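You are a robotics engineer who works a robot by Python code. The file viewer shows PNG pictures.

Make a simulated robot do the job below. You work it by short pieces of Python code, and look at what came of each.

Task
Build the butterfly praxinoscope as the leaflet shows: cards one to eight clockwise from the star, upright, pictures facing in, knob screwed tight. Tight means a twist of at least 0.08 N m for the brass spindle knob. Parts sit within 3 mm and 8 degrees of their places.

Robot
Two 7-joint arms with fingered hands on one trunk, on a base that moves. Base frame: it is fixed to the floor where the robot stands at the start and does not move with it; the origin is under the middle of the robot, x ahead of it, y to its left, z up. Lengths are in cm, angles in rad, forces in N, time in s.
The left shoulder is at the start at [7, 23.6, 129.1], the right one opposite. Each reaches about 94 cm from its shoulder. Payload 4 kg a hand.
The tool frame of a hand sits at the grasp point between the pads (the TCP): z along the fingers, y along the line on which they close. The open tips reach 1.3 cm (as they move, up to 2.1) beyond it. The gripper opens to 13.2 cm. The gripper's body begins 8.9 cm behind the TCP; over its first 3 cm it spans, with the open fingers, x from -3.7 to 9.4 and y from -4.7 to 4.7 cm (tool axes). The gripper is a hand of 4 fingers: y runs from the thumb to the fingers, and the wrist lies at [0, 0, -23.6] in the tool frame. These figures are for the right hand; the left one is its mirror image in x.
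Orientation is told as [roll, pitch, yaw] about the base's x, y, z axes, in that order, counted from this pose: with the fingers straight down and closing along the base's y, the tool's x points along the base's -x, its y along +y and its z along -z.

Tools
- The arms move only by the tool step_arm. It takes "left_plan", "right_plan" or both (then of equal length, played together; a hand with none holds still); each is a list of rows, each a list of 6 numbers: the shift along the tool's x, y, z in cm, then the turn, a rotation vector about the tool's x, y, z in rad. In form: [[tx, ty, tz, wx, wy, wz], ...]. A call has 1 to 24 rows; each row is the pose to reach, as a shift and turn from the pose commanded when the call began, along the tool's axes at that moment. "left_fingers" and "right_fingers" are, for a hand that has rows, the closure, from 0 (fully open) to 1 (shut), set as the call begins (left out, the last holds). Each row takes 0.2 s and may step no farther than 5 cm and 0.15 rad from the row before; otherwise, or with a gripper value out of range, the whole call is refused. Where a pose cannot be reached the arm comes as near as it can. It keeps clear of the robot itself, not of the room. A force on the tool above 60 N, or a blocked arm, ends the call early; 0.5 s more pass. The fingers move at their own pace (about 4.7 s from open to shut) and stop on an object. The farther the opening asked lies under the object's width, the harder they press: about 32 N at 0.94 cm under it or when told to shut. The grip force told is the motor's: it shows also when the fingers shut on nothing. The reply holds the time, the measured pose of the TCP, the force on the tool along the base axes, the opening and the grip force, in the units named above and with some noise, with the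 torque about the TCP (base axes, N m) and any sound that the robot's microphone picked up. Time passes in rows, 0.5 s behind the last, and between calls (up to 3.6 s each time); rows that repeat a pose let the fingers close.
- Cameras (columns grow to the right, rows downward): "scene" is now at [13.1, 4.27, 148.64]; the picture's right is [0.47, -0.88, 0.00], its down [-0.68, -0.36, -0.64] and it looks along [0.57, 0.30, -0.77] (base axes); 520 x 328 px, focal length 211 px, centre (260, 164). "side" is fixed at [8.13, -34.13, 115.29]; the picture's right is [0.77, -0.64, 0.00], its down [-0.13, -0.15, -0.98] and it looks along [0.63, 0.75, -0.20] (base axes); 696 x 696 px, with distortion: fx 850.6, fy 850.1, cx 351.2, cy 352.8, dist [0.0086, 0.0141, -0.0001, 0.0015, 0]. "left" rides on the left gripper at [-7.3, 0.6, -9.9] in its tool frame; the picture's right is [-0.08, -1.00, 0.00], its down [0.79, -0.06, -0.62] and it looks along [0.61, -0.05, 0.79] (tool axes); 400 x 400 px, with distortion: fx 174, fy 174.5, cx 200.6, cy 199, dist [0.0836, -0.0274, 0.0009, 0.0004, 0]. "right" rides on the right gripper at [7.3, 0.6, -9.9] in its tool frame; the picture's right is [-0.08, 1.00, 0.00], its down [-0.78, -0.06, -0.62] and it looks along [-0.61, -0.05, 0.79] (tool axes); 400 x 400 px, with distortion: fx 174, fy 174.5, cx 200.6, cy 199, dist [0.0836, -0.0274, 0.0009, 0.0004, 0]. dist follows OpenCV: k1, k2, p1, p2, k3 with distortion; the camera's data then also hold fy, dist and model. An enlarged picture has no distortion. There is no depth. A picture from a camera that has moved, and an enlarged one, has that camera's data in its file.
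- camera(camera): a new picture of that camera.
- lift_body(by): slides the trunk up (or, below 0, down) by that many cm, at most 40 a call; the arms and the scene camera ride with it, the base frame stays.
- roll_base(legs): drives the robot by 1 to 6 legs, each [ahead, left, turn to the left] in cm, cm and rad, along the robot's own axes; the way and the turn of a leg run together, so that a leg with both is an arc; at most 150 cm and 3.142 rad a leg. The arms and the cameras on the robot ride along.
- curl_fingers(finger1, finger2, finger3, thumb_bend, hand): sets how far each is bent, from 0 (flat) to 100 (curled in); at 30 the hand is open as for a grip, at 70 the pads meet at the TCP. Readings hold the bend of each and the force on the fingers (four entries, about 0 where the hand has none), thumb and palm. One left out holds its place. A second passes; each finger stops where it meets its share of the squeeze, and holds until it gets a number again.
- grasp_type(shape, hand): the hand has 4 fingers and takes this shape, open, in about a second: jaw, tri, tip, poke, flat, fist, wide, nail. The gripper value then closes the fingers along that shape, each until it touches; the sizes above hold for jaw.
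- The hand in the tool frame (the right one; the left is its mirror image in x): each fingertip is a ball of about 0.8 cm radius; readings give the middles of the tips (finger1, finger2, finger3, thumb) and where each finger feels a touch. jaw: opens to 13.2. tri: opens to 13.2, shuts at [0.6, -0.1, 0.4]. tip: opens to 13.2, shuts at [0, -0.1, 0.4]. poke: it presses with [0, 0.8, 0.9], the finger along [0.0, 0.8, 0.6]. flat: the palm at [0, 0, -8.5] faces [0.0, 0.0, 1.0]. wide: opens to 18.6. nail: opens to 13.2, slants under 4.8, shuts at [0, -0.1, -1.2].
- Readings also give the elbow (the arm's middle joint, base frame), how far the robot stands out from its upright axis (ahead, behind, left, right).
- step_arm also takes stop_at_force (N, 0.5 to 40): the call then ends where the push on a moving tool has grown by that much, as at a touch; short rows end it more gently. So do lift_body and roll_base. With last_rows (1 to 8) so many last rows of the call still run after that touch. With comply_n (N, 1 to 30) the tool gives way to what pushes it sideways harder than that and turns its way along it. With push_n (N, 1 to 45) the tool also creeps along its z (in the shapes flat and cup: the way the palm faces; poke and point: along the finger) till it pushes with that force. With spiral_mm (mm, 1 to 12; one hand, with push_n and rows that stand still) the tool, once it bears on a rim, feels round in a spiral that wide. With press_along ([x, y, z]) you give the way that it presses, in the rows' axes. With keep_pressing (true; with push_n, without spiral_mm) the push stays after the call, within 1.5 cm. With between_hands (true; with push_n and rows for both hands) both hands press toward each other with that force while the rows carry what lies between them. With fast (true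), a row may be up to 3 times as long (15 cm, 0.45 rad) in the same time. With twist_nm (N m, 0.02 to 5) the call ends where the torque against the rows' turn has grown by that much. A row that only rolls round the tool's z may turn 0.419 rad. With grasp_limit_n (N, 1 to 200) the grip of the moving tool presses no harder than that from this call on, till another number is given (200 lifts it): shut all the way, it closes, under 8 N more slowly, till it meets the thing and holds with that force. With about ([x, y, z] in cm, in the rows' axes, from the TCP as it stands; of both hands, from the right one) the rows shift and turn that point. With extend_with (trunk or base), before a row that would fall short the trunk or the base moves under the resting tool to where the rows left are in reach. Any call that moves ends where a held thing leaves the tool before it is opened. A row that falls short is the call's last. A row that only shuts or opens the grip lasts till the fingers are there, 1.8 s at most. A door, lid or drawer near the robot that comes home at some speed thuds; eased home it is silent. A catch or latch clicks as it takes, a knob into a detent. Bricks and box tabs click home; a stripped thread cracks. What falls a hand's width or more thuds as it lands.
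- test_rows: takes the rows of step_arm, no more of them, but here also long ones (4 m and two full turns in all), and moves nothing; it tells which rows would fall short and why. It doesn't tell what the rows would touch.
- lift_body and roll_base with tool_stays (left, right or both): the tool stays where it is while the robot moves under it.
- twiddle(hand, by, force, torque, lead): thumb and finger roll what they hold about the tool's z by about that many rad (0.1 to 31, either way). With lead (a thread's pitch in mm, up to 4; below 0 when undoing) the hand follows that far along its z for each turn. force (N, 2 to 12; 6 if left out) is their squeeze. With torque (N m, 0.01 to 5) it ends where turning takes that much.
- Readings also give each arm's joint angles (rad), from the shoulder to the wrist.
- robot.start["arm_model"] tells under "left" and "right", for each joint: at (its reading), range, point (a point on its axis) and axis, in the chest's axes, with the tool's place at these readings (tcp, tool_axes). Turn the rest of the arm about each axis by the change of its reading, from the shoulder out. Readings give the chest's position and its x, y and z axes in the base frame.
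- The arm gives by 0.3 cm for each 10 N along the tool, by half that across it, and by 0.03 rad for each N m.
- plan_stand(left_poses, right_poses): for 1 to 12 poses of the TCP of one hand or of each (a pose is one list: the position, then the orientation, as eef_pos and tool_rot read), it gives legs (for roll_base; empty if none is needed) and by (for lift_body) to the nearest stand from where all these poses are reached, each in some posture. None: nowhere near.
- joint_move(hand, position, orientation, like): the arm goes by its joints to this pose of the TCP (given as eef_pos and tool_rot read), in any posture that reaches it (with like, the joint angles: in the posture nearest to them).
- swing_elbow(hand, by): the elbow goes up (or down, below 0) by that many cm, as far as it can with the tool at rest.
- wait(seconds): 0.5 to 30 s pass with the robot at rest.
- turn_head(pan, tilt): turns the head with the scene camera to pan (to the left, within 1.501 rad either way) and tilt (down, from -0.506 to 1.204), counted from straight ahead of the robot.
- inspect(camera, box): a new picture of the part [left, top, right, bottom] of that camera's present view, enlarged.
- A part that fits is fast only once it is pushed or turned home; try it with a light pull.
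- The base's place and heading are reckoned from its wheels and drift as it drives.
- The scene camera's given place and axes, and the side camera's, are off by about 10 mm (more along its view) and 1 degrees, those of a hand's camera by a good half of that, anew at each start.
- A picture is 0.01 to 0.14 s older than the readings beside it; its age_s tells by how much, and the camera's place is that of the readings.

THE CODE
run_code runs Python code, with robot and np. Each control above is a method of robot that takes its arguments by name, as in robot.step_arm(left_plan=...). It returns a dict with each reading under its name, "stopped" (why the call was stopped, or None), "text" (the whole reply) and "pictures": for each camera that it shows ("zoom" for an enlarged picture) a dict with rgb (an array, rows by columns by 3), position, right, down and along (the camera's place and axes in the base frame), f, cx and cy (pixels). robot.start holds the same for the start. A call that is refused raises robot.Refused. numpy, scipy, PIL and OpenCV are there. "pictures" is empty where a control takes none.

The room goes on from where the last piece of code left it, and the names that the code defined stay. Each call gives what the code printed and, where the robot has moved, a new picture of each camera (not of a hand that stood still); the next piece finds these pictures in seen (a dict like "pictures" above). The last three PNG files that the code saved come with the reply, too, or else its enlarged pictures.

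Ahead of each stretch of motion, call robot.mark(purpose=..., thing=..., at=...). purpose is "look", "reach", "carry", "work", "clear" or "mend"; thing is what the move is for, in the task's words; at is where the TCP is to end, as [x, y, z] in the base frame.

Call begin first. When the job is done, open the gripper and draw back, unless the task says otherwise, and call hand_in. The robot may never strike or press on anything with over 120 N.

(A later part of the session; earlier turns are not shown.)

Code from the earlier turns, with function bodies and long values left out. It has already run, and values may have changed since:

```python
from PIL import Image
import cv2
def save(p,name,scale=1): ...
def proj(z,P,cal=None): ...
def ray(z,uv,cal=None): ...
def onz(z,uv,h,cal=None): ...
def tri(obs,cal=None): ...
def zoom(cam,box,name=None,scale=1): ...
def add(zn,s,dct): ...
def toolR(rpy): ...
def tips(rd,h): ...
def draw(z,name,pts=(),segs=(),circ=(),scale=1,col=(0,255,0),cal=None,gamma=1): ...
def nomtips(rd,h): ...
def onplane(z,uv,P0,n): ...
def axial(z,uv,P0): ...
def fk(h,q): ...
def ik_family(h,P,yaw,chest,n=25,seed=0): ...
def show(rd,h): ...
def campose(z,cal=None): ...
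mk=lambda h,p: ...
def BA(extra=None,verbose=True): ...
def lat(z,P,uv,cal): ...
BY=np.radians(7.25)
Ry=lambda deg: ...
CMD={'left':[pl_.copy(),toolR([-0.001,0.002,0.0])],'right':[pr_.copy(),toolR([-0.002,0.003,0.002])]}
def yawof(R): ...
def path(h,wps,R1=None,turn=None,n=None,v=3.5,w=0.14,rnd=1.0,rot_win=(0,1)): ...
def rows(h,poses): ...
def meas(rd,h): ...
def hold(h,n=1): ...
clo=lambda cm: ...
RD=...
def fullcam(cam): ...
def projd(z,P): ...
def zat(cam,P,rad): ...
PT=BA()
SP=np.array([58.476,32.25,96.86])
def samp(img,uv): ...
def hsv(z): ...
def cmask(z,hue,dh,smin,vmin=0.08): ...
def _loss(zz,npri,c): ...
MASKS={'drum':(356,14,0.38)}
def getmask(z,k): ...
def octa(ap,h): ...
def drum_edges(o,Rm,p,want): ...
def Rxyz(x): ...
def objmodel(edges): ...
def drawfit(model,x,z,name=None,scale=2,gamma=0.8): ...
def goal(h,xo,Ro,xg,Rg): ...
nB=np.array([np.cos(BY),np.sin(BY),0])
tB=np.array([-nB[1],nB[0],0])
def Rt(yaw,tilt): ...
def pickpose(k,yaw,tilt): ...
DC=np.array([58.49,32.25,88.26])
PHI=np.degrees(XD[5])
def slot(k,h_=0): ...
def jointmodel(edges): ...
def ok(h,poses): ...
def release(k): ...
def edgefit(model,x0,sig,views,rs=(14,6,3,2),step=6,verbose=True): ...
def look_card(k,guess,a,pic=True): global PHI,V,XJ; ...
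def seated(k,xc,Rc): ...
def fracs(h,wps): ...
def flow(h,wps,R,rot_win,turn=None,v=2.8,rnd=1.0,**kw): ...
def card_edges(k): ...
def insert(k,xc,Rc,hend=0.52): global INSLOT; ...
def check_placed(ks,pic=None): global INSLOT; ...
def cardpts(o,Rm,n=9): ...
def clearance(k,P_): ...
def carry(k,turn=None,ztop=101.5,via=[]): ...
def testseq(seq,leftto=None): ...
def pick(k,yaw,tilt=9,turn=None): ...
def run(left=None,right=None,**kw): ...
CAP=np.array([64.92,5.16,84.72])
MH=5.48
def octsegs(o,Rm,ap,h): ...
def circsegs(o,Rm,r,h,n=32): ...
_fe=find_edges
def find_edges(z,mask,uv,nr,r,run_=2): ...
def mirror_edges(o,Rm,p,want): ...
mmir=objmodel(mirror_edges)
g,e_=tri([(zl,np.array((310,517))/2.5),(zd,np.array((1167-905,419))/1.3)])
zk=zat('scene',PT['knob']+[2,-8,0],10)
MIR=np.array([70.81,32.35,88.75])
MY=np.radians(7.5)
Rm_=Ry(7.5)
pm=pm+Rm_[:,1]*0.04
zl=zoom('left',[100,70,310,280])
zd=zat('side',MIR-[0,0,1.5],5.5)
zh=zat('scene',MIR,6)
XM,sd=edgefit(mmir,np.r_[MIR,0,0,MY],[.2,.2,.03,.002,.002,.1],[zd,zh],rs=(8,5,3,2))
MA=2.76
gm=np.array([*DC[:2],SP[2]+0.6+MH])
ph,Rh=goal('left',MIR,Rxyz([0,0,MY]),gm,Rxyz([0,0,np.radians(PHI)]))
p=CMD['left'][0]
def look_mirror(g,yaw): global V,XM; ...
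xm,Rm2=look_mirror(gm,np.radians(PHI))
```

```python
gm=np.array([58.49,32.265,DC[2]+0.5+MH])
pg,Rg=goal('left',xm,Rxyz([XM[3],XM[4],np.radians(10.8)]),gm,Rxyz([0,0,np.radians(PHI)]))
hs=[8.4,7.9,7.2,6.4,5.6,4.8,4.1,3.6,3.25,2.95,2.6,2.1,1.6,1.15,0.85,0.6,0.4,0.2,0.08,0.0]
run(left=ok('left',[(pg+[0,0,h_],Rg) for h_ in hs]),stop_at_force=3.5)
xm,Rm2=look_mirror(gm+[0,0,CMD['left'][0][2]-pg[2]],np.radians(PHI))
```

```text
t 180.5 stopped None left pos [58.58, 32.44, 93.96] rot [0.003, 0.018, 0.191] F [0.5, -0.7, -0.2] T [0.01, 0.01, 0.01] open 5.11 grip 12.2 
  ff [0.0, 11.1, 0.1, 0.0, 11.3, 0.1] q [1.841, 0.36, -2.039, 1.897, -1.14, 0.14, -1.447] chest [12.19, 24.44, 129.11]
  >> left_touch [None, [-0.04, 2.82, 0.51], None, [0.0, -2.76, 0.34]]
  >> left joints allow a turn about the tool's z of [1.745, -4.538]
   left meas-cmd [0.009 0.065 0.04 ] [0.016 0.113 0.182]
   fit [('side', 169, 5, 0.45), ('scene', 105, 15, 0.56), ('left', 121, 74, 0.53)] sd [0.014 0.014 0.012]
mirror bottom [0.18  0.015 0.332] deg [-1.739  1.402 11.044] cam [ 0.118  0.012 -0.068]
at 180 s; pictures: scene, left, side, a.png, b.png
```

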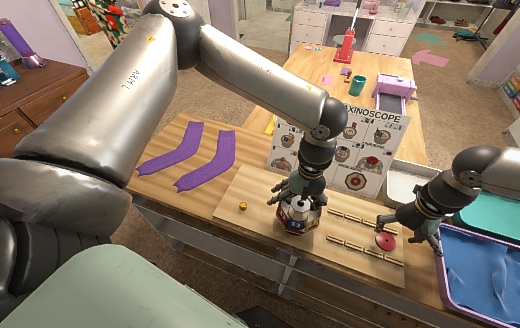

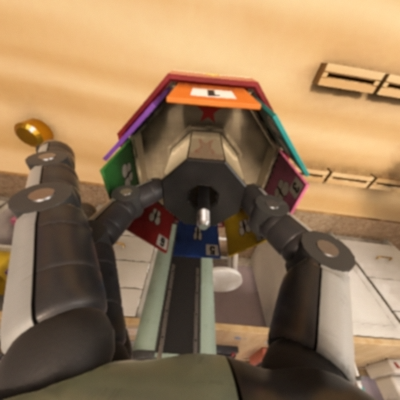

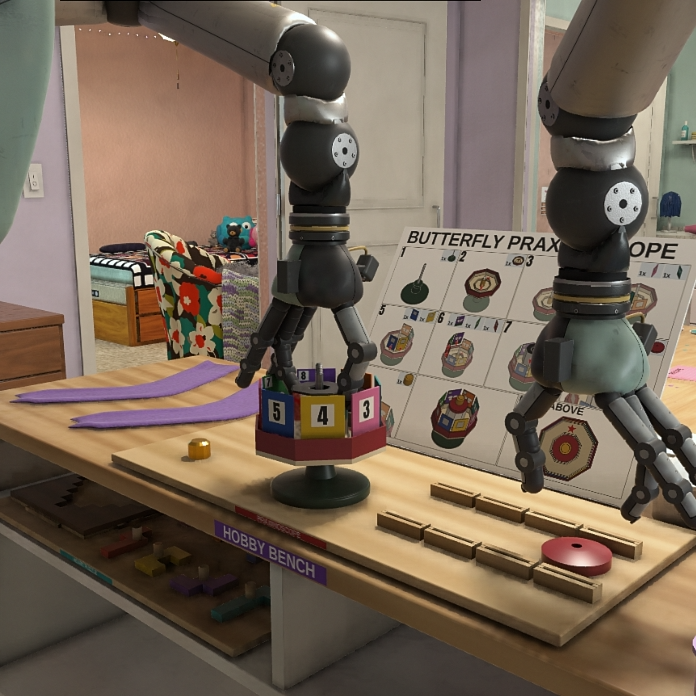

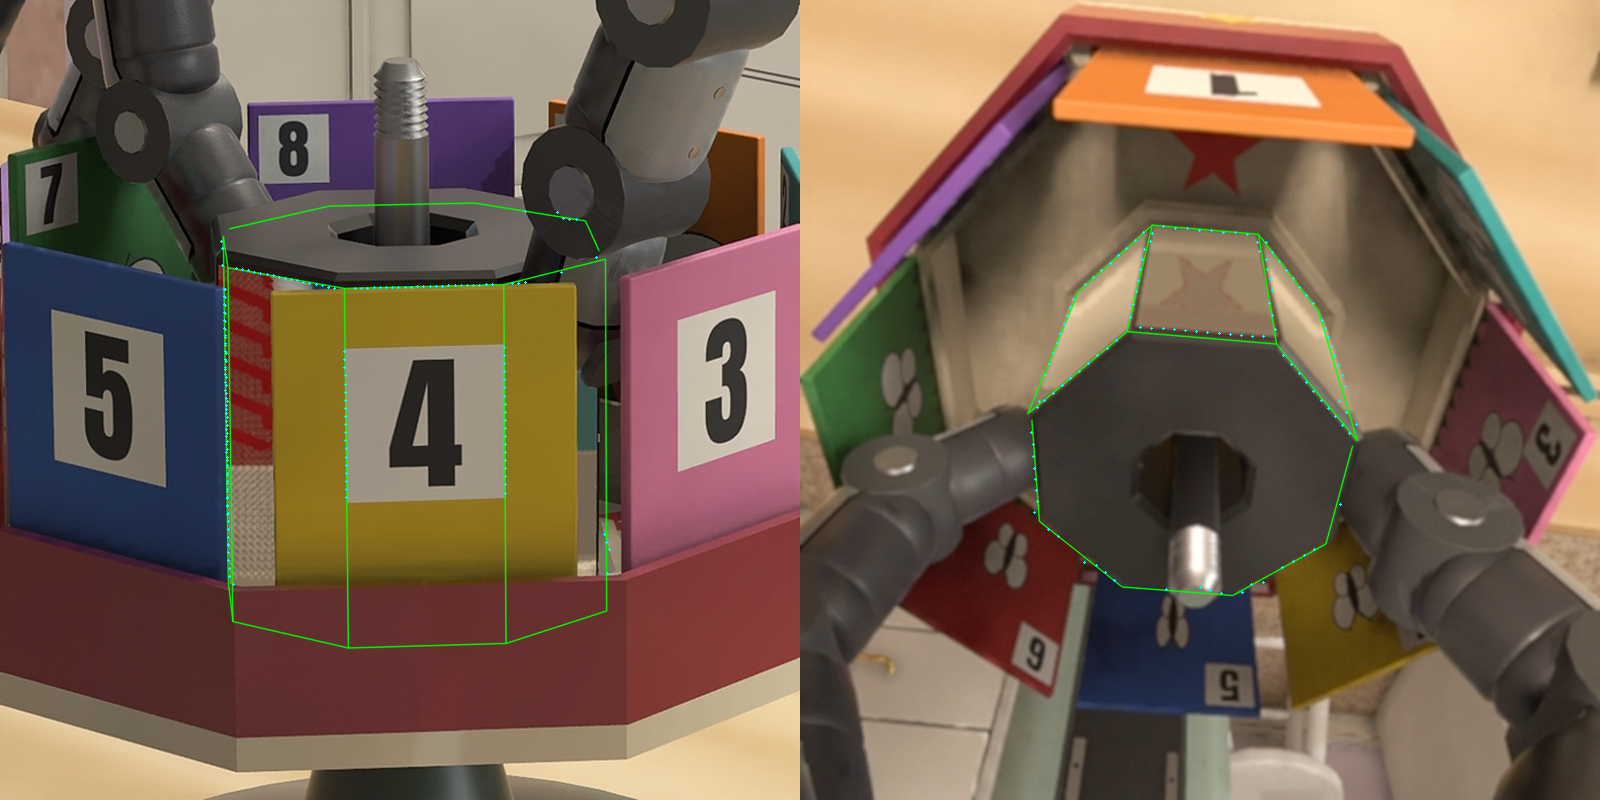

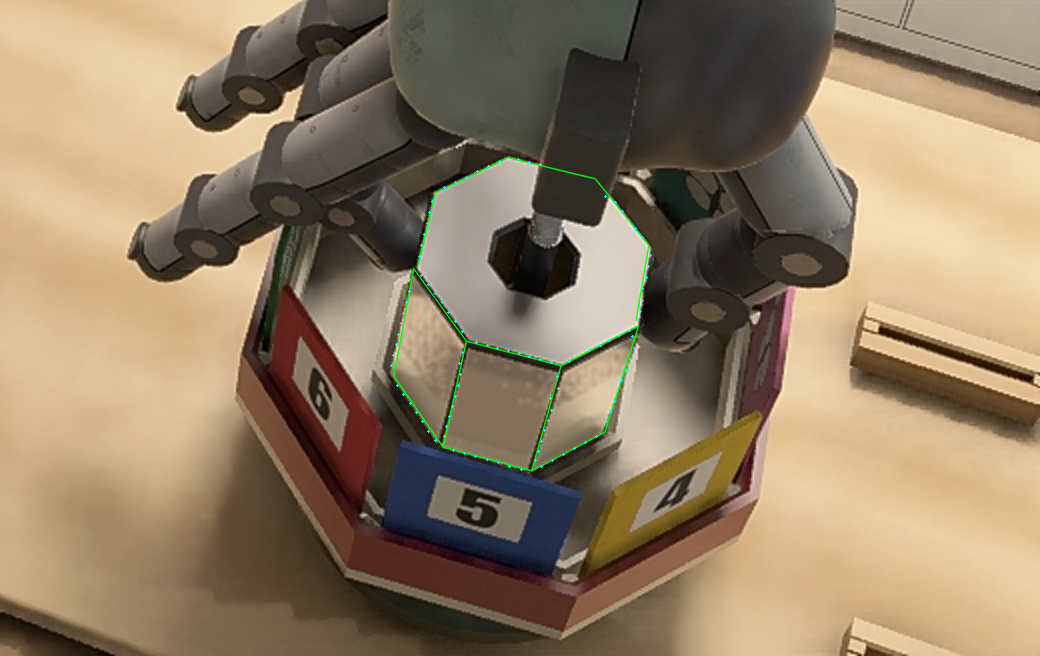

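```python
KN_=np.array([54.355,50.065,85.27])
robot.mark(purpose='clear',thing='mirror prism',at=[54.5,56,97])
p=CMD['left'][0].copy()
L=hold('left',4)+path('left',[p+[0,0,6.3],[57.5,43,100.6],[54.5,56,97]],Ry(11),n=15,v=2.8,rnd=.8,rot_win=(.3,1))
run(left=ok('left',L),left_fingers=clo(6.3),quiet=True)
V=check_placed(range(1,9))
mtop=np.array([58.49,32.265,DC[2]+.5+MH]); sg=octsegs(mtop,Rxyz([0,0,np.radians(PHI)]),MA-.09,0)
draw(V[0],'a.png',segs=sg,pts=[SP,mtop],scale=1.5); draw(V[1],'b.png',segs=sg,pts=[SP],scale=2)
zr=zoom('right',[95,60,305,270]); draw(zr,'c.png',segs=circsegs(CAP,np.eye(3),2.88,-.55),pts=[CAP],scale=1.5);
```

```text
left meas-cmd [-0.05  0.05  0.03] [-0.033  0.169 -0.114]
drum [0.003 0.027 0.006] [-0.001 -0.039 10.837]
 card 1 top off [ 0.011  0.085 -0.007] deg [ 0.127 -0.148 -0.339] [50, 34]
 card 2 top off [-0.004  0.012  0.02 ] deg [ 0.204 -0.014  0.017] [41, 31]
 card 3 top off [-0.002  0.059  0.036] deg [ 0.028 -0.139  0.012] [84, 26]
 card 4 top off [ 0.    -0.028  0.036] deg [-0.202  0.11   0.228] [98, 33]
 card 5 top off [ 0.024 -0.091  0.039] deg [-0.139  0.098 -0.754] [67, 36]
 card 6 top off [ 0.045 -0.003  0.018] deg [-0.109 -0.396  0.215] [58, 29]
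 card 7 top off [0.156 0.047 0.024] deg [0.193 0.003 0.26 ] [53, 30]
 card 8 top off [-0.006  0.003  0.009] deg [0.123 0.053 0.113] [45, 28]
at 186 s; pictures: scene, left, side, a.png, b.png, c.png
```

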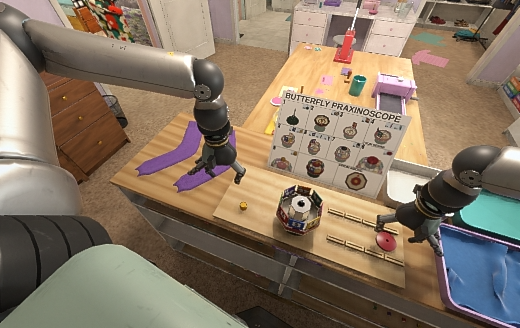

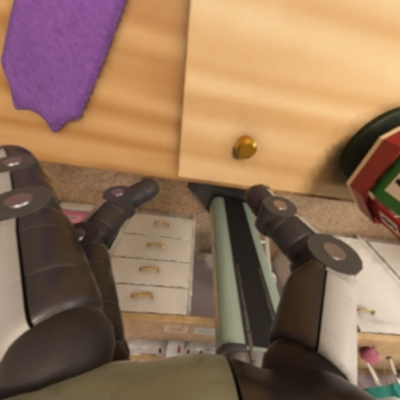

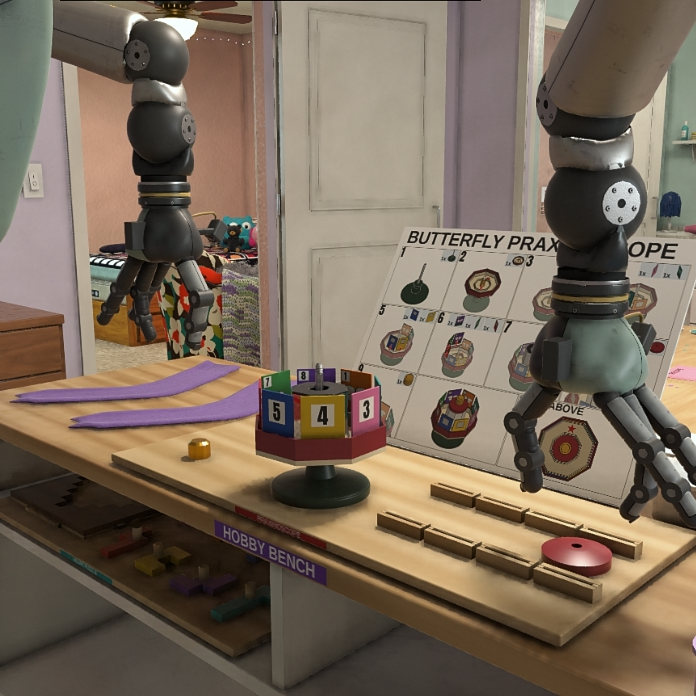

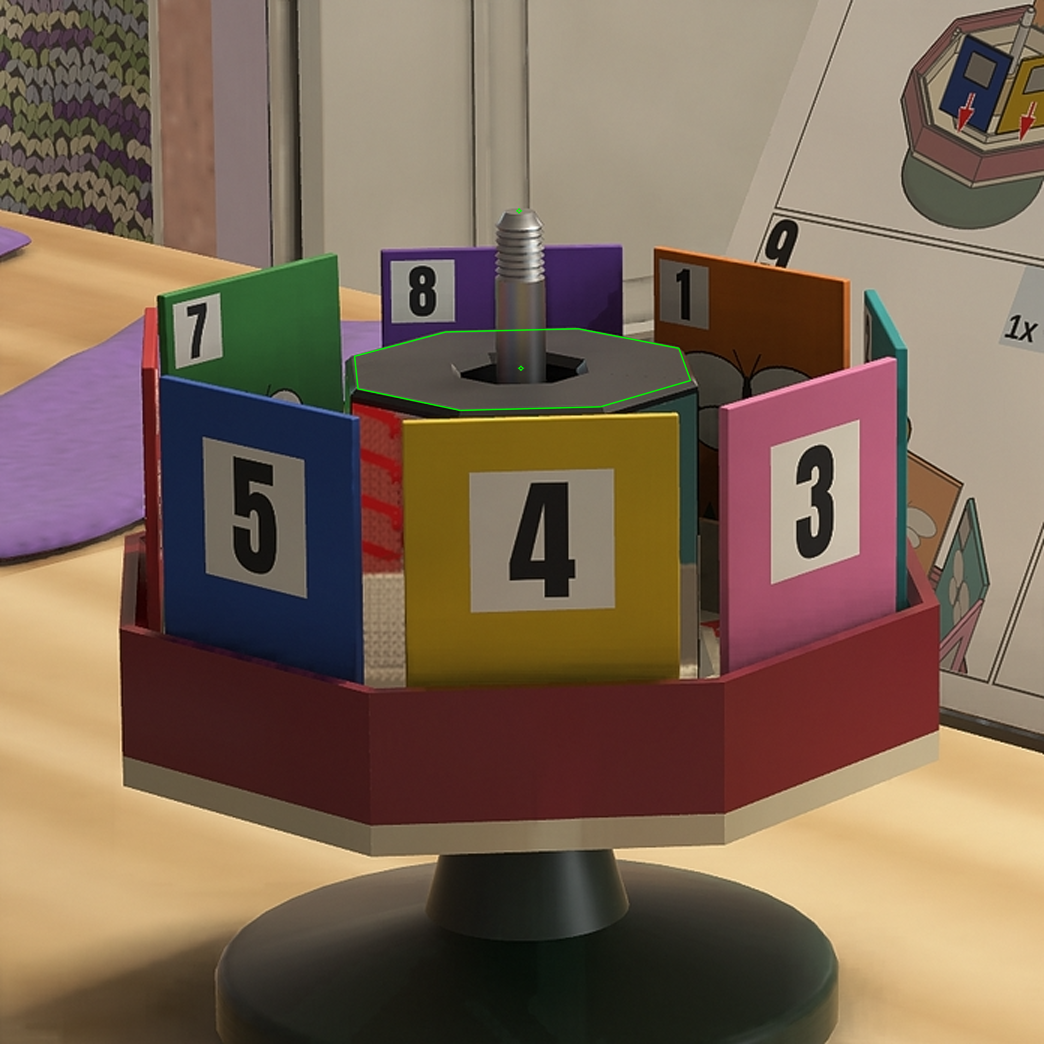

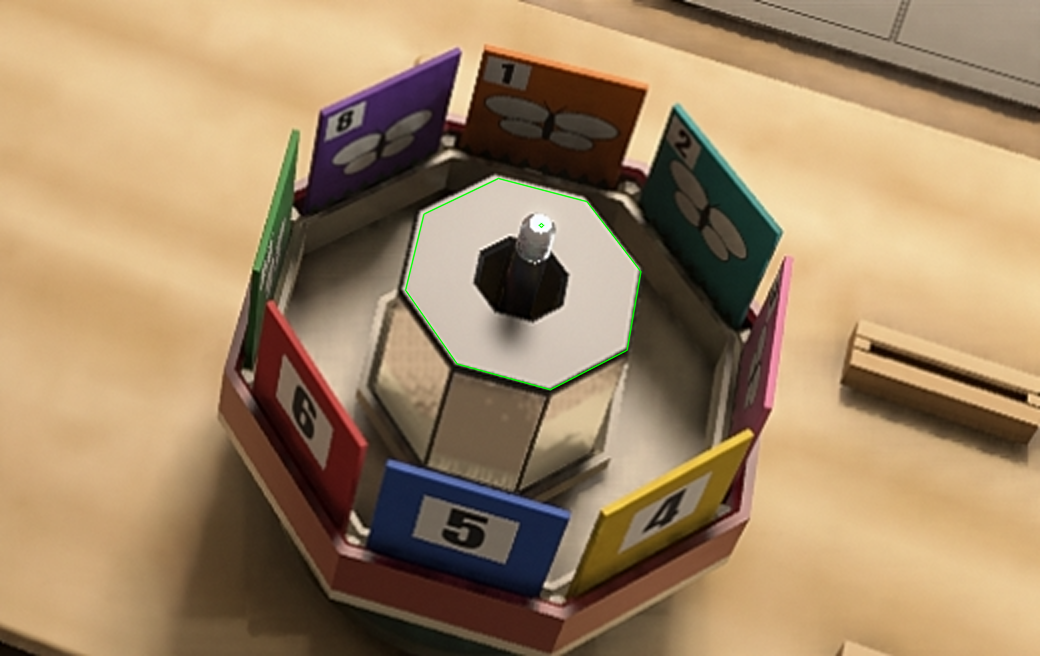

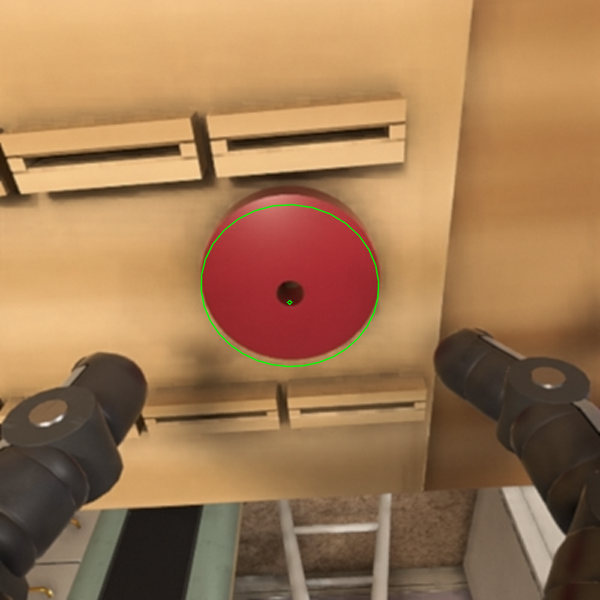

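```python
CAP=np.array([64.91,5.17,84.69]); CAPH=1.41
pc=np.array([CAP[0]-0.03,CAP[1]-0.08,84.8])
robot.mark(purpose='reach',thing='red cap',at=pc.tolist())
run(right=path('right',[pc],Ry(187.25),n=9,v=.9),right_fingers=clo(6.9),stop_at_force=3)
tr=tips(RD,'right'); cc=[(tr[1],.8),(tr[3],.93)]; print(tr)
zr=zoom('right',[95,75,305,285]); zc=zat('side',CAP+[0,0,0],5); zh=zat('scene',CAP,4)
Image.fromarray(np.hstack([draw(zc,None,circ=cc,pts=[CAP],scale=800/696)[:800,:800],draw(zr,None,circ=cc,pts=[CAP],scale=2)])).save('a.png'); draw(zh,'b.png',circ=cc,pts=[CAP],scale=2);
```

```text
t 189.3 stopped None right pos [65.13, 5.07, 84.81] rot [0.003, -0.003, -3.016] F [1.0, -0.1, -0.9] T [-0.03, 0.01, -0.01] open 6.87 grip 0.0 
  ff [0.1, 0.1, 0.0, 0.0, 0.1, 0.1] q [1.702, 0.515, -2.201, 1.648, -1.002, 0.07, -2.149] chest [12.04, 24.44, 129.04]
  >> right joints allow a turn about the tool's z of [5.236, -0.873]
   right meas-cmd [ 0.25 -0.02  0.01] [-0.192  0.149 -0.054]
[[68.713 -4.835 86.134]
 [65.649  0.871 84.373]
 [64.105 -5.387 85.978]
 [64.531  9.328 84.487]]
at 189 s; pictures: scene, right, side, a.png, b.png
```

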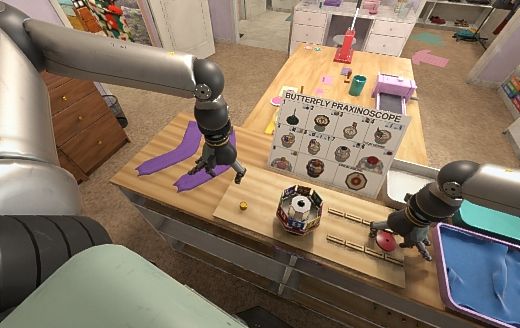

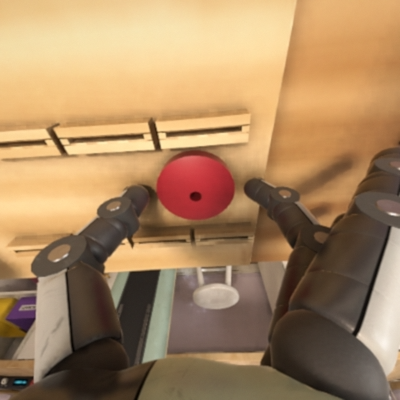

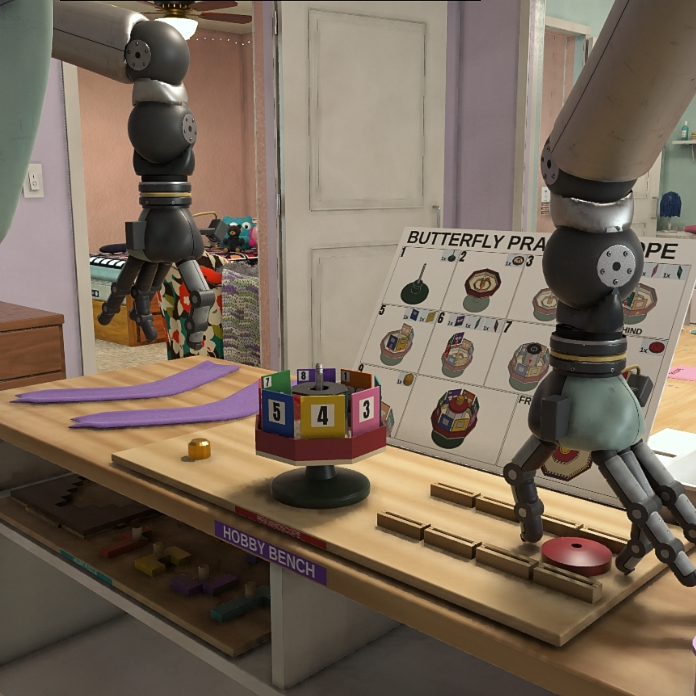

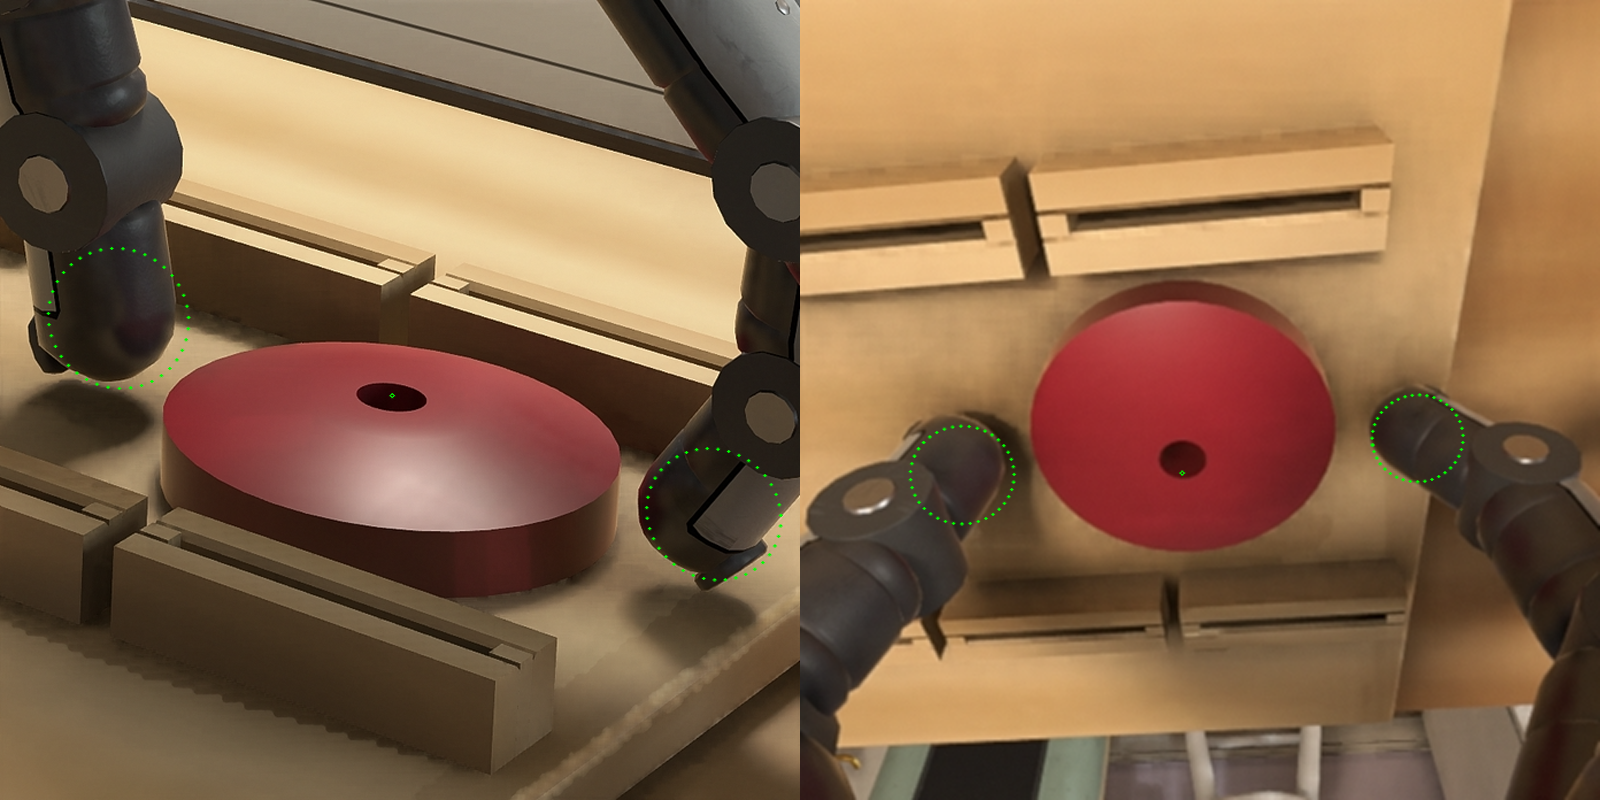

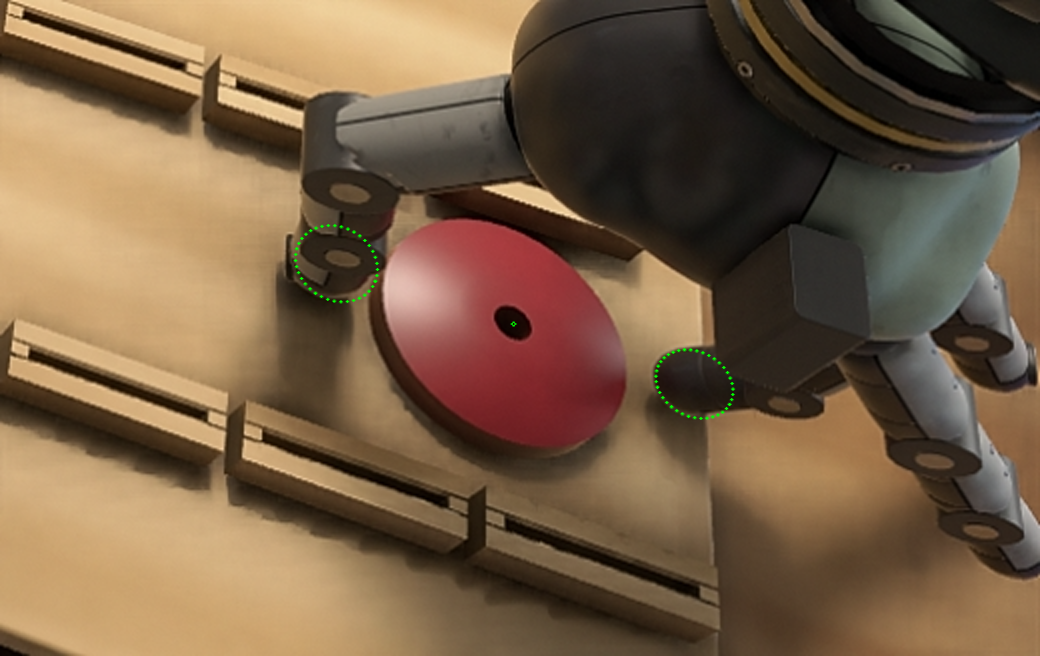

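```python
th,e1=tri([(zc,np.array((110,314))*696/800),(zh,np.array((334,258))/2)]); fi,e2=tri([(zc,np.array((703,512))*696/800),(zh,np.array((693,382))/2)])
print(th,e1,fi,e2,(th+fi)/2-CAP); nail=onplane(zc,np.array((702,588))*696/800,fi-nB*.3,nB); print('nail',nail)
dx=float(np.clip(((th+fi)/2-CAP)@nB,-.15,.15))
pc2=CMD['right'][0]+[0,0,-0.17]-nB*dx+tB*0.03
run(right=[(pc2,Ry(187.25))]*5,right_fingers=1.0,grasp_limit_n=8); print(RD['right_fingertips'])
zr=zoom('right',[95,75,305,285]); zc=zat('side',CAP+[0,0,0],5)
Image.fromarray(np.hstack([draw(zc,None,pts=[CAP],scale=800/696)[:800,:800],draw(zr,None,scale=2)])).save('a.png')
```

```text
[64.575  9.449 84.527] [np.float64(0.054433839540071464), np.float64(0.05443383954006412)] [65.613  0.955 84.411] [np.float64(0.04888835972662919), np.float64(0.04888835972663506)] [ 0.184  0.032 -0.221]
nail [65.334  0.771 83.511]
t 190.7 stopped None right pos [64.89, 5.12, 84.73] rot [0.003, -0.003, -3.016] F [0.9, -0.5, 0.6] T [0.01, 0.0, 0.03] open 5.1 grip 8.2 
  ff [0.0, 6.2, 0.0, 0.1, 5.9, 0.0] q [1.702, 0.515, -2.201, 1.651, -1.002, 0.068, -2.147] chest [12.04, 24.43, 129.04]
  >> left_mean force [0.12, 0.21, 0.36]
  >> right_mean force [-0.16, 0.2, 0.37]
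  >> right_touch [None, [0.16, 2.69, 0.74], None, [-0.11, -2.97, 0.67]]
  >> right joints allow a turn about the tool's z of [5.236, -0.873]
   right meas-cmd [0.163 0.019 0.1  ] [-0.192  0.149 -0.054]
[[2.33, 9.67, -0.82], [0.01, 3.35, 0.51], [-2.33, 9.57, -0.58], [0.04, -3.58, 0.38]]
at 191 s; pictures: scene, right, side, a.png
```

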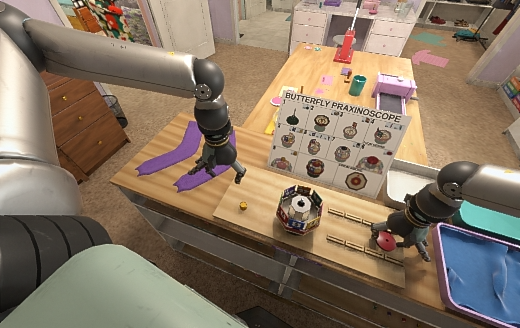

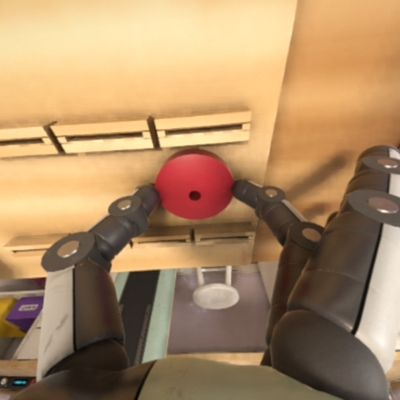

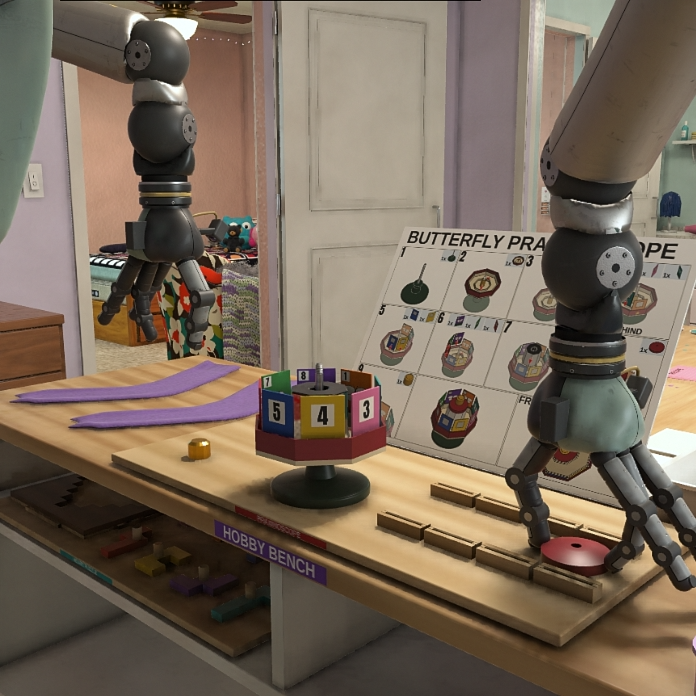

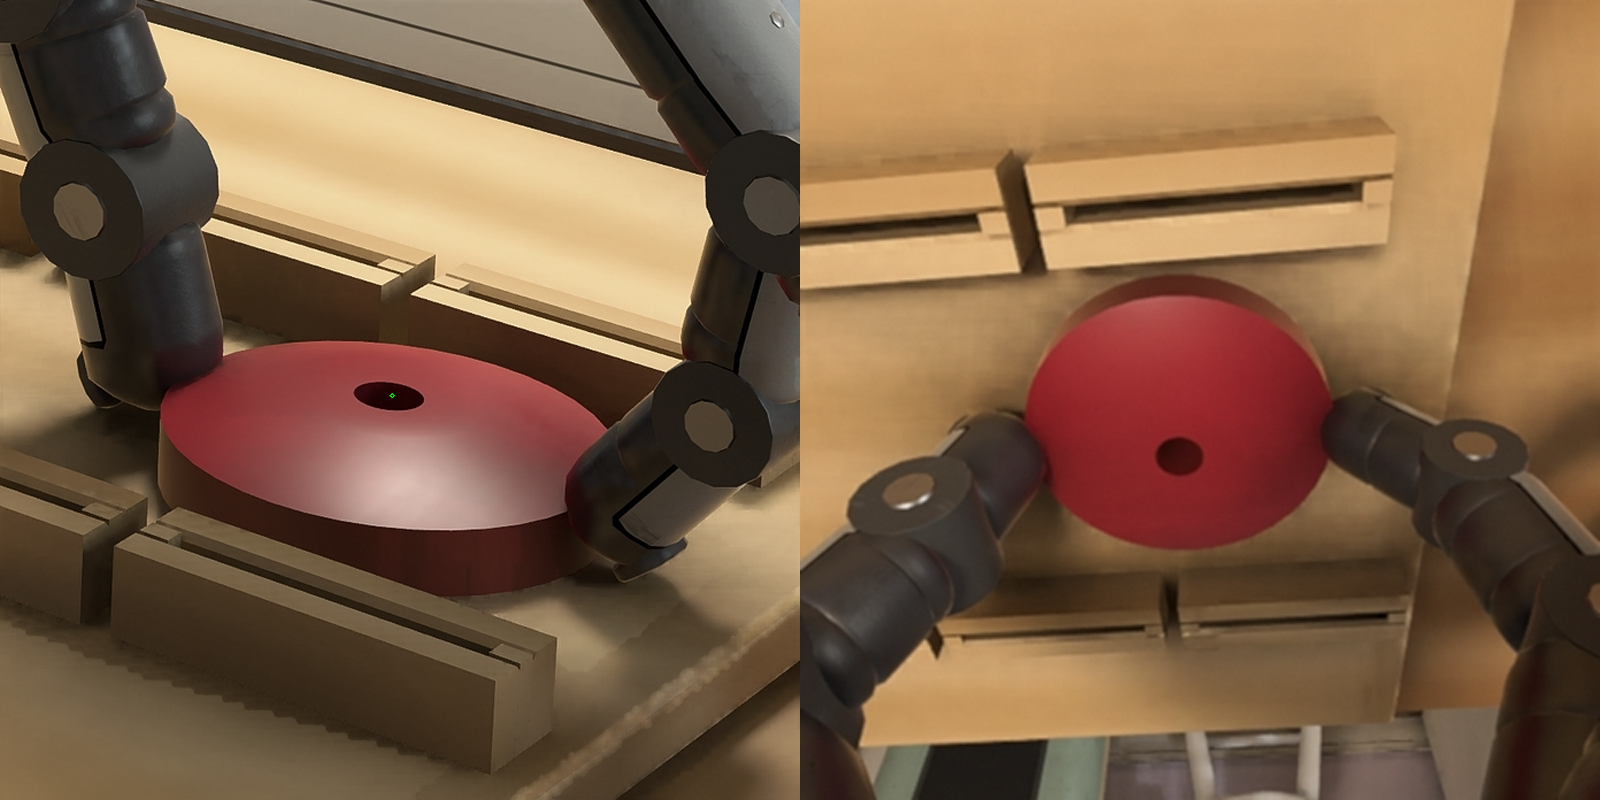

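```python
def hole(z):
    H_=hsv(z); red=cmask(z,357,18,0.3); v=cv2.GaussianBlur(H_[...,2],(0,0),1); y0,y1,x0,x1=195,265,155,225
    sub=v[y0:y1,x0:x1]; m=(sub<(np.median(sub)+sub.min())/2); yy,xx=np.nonzero(m); return np.array([xx.mean()+x0+.5,yy.mean()+y0+.5]),m.sum()
h0=hole(zr); print(h0)
CAP2=CAP+tB*0.04; gc=np.array([SP[0],SP[1],SP[2]+0.7+CAPH]); ph,Rh=goal('right',CAP2,np.eye(3),gc,Rxyz([0,0,np.radians(PHI-7.25)]))
robot.mark(purpose='carry',thing='red cap',at=(ph-[0,0,3.3]).tolist())
p=CMD['right'][0].copy()
run(right=[(p+[0,0,h_],Ry(187.25)) for h_ in (0.1,0.35,0.7,1.1)]); print(RD['right_fingertips'])
zr=zoom('right',[95,75,305,285]); zc=zat('side',CAP+[0,0,0.6],5); print(hole(zr))
Image.fromarray(np.hstack([draw(zc,None,pts=[CAP2+[0,0,1.1]],scale=800/696)[:800,:800],draw(zr,None,scale=2)])).save('a.png')
```

```text
(array([189.534, 228.133]), np.int64(319))
t 191.9 stopped None right pos [64.83, 5.07, 85.83] rot [0.003, -0.002, -3.018] F [0.0, 0.3, -0.7] T [0.03, -0.02, -0.02] open 5.09 grip 7.8 
  ff [0.0, 7.1, 0.0, 0.0, 6.7, 0.1] q [1.721, 0.525, -2.192, 1.67, -1.018, 0.075, -2.14] chest [12.04, 24.43, 129.04]
  >> right_touch [None, [0.01, 2.67, 0.68], None, [-0.11, -2.87, 0.72]]
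  >> right joints allow a turn about the tool's z of [5.236, -1.047]
   right meas-cmd [ 0.103 -0.031  0.1  ] [-0.185  0.092 -0.168]
[[2.25, 8.5, 0.06], [0.01, 3.35, 0.51], [-2.21, 7.87, 0.33], [-0.01, -3.59, 0.29]]
(array([189.759, 227.902]), np.int64(321))
at 192 s; pictures: scene, right, side, a.png
```

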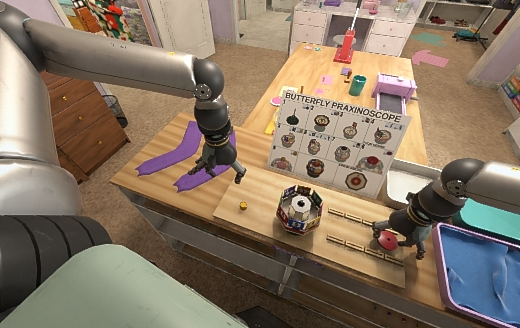

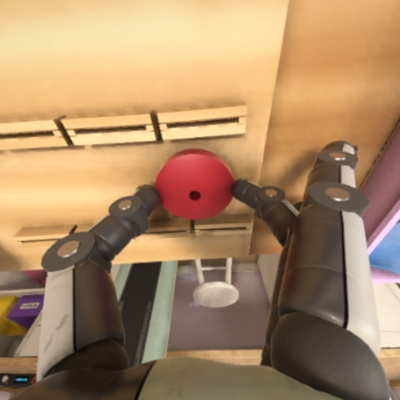

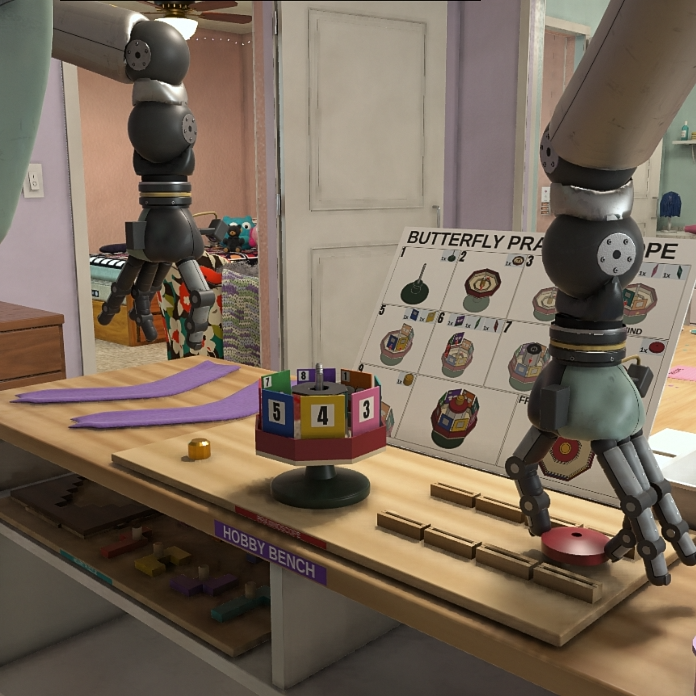

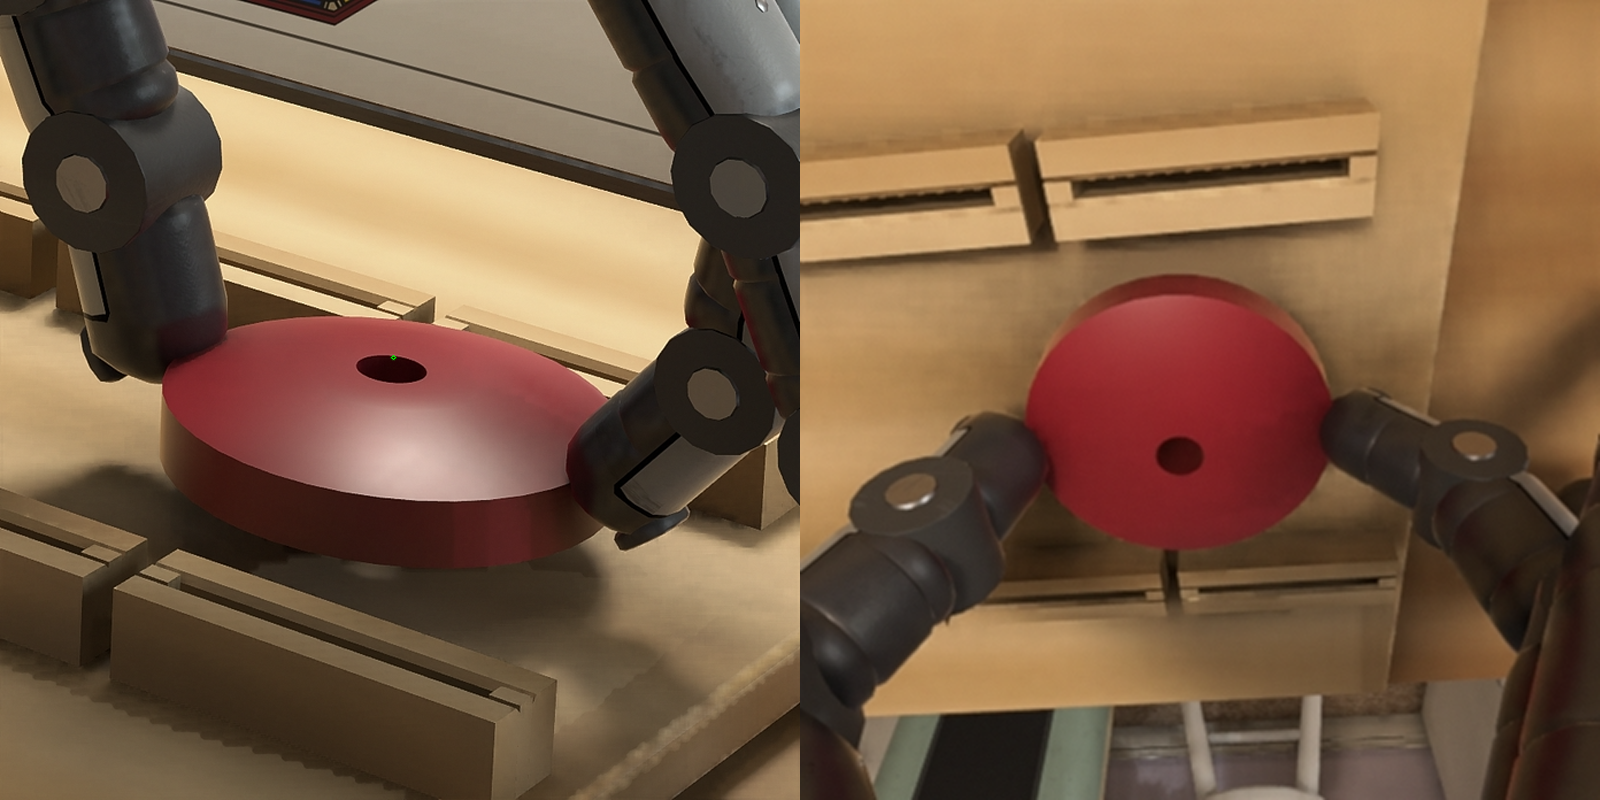

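```python
p=CMD['right'][0].copy()
run(right=ok('right',path('right',[p+[0,0,6],[63,13,ph[2]+1.0],ph+[0,0,1.0],ph],Rh,n=19,v=2.5,rnd=1.2)))
def cap_edges(o,Rm,p,want):
    n=24; a=np.linspace(0,2*np.pi,n+1); r=2.89/np.cos(np.pi/n)**.6; U=np.stack([np.cos(a),np.sin(a),0*a],1); T=U*r+[0,0,-.52]; Bm=U*r+[0,0,-CAPH]; C=np.array([0,0,-.9]); E=[]
    for k in range(n): E+=[(T[k],T[k+1],C),(Bm[k],Bm[k+1],C)]
    for k in range(0,n,2): E.append((U[k]*.44,U[k+2]*.44,np.zeros(3)))
    E=np.array(E)@Rm.T+o; vis=[]
    if want:
        q=Rm.T@(p-o)
        for k in range(n):
            fr=q@(U[k]+U[k+1])/2>r; vis.append((2*k,'grad'))
            if fr: vis.append((2*k+1,'grad'))
        vis+=[(2*n+i,'grad') for i in range(n//2)]
    return E,vis
def look_obj(edges,g,hand,box,down):
    global XM,V
    V=[zat('side',g-[0,0,1.5],4),zat('scene',g-[0,0,1],4),zoom(hand,box)]
    def m(x,z,want):
        p,R=campose(z)
        if z['cam']==hand: p=p+x[6:9]
        return (p,R,*edges(x[:3],Rxyz(x[3:6]),p,want))
    XM,sd=edgefit(m,np.r_[g,0,0,0,0,0,0],[.15]*3+[.03,.03,.001]+[.15]*3,V,rs=(14,8,5,3,2)); Rc=Rxyz(XM[3:6]); print('bottom - tip',XM[:3]-down*Rc[:,2]-SP,'deg',np.degrees(XM[3:6]),'cam',XM[6:])
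    Image.fromarray(np.hstack([drawfit(m,XM,V[0],None,800/696)[:800,:800],drawfit(m,XM,V[2],None,2)])).save('a.png'); drawfit(m,XM,V[1],'b.png')
    return XM[:3].copy(),Rc
xcap,Rcap=look_obj(cap_edges,gc-[0,0,.1],'right',[95,75,305,285],CAPH); print(hole(V[2]))
```

```text
t 196.7 stopped None right pos [58.4, 31.82, 99.12] rot [-0.006, -0.003, -2.957] F [0.3, -0.7, 0.6] T [0.0, -0.01, 0.0] open 5.06 grip 8.0 
  ff [0.0, 7.0, 0.0, 0.0, 6.6, 0.1] q [1.869, -0.024, -1.888, 1.613, -1.229, 0.283, -1.686] chest [12.02, 24.62, 129.16]
  >> right_touch [None, [0.11, 2.67, 0.74], None, [-0.1, -2.84, 0.8]]
  >> right joints allow a turn about the tool's z of [4.712, -1.571]
   right meas-cmd [ 0.094 -0.31   0.21 ] [ 0.306  0.233 -0.261]
   fit [('side', 164, 17, 0.38), ('scene', 120, 15, 0.14), ('right', 118, 33, 0.14)] sd [0.006 0.006 0.003]
bottom - tip [-0.082 -0.204  0.631] deg [ 0.52   0.191 -0.001] cam [-0.206 -0.098 -0.167]
(array([190.077, 227.996]), np.int64(345))
at 197 s; pictures: scene, right, side, a.png, b.png
```

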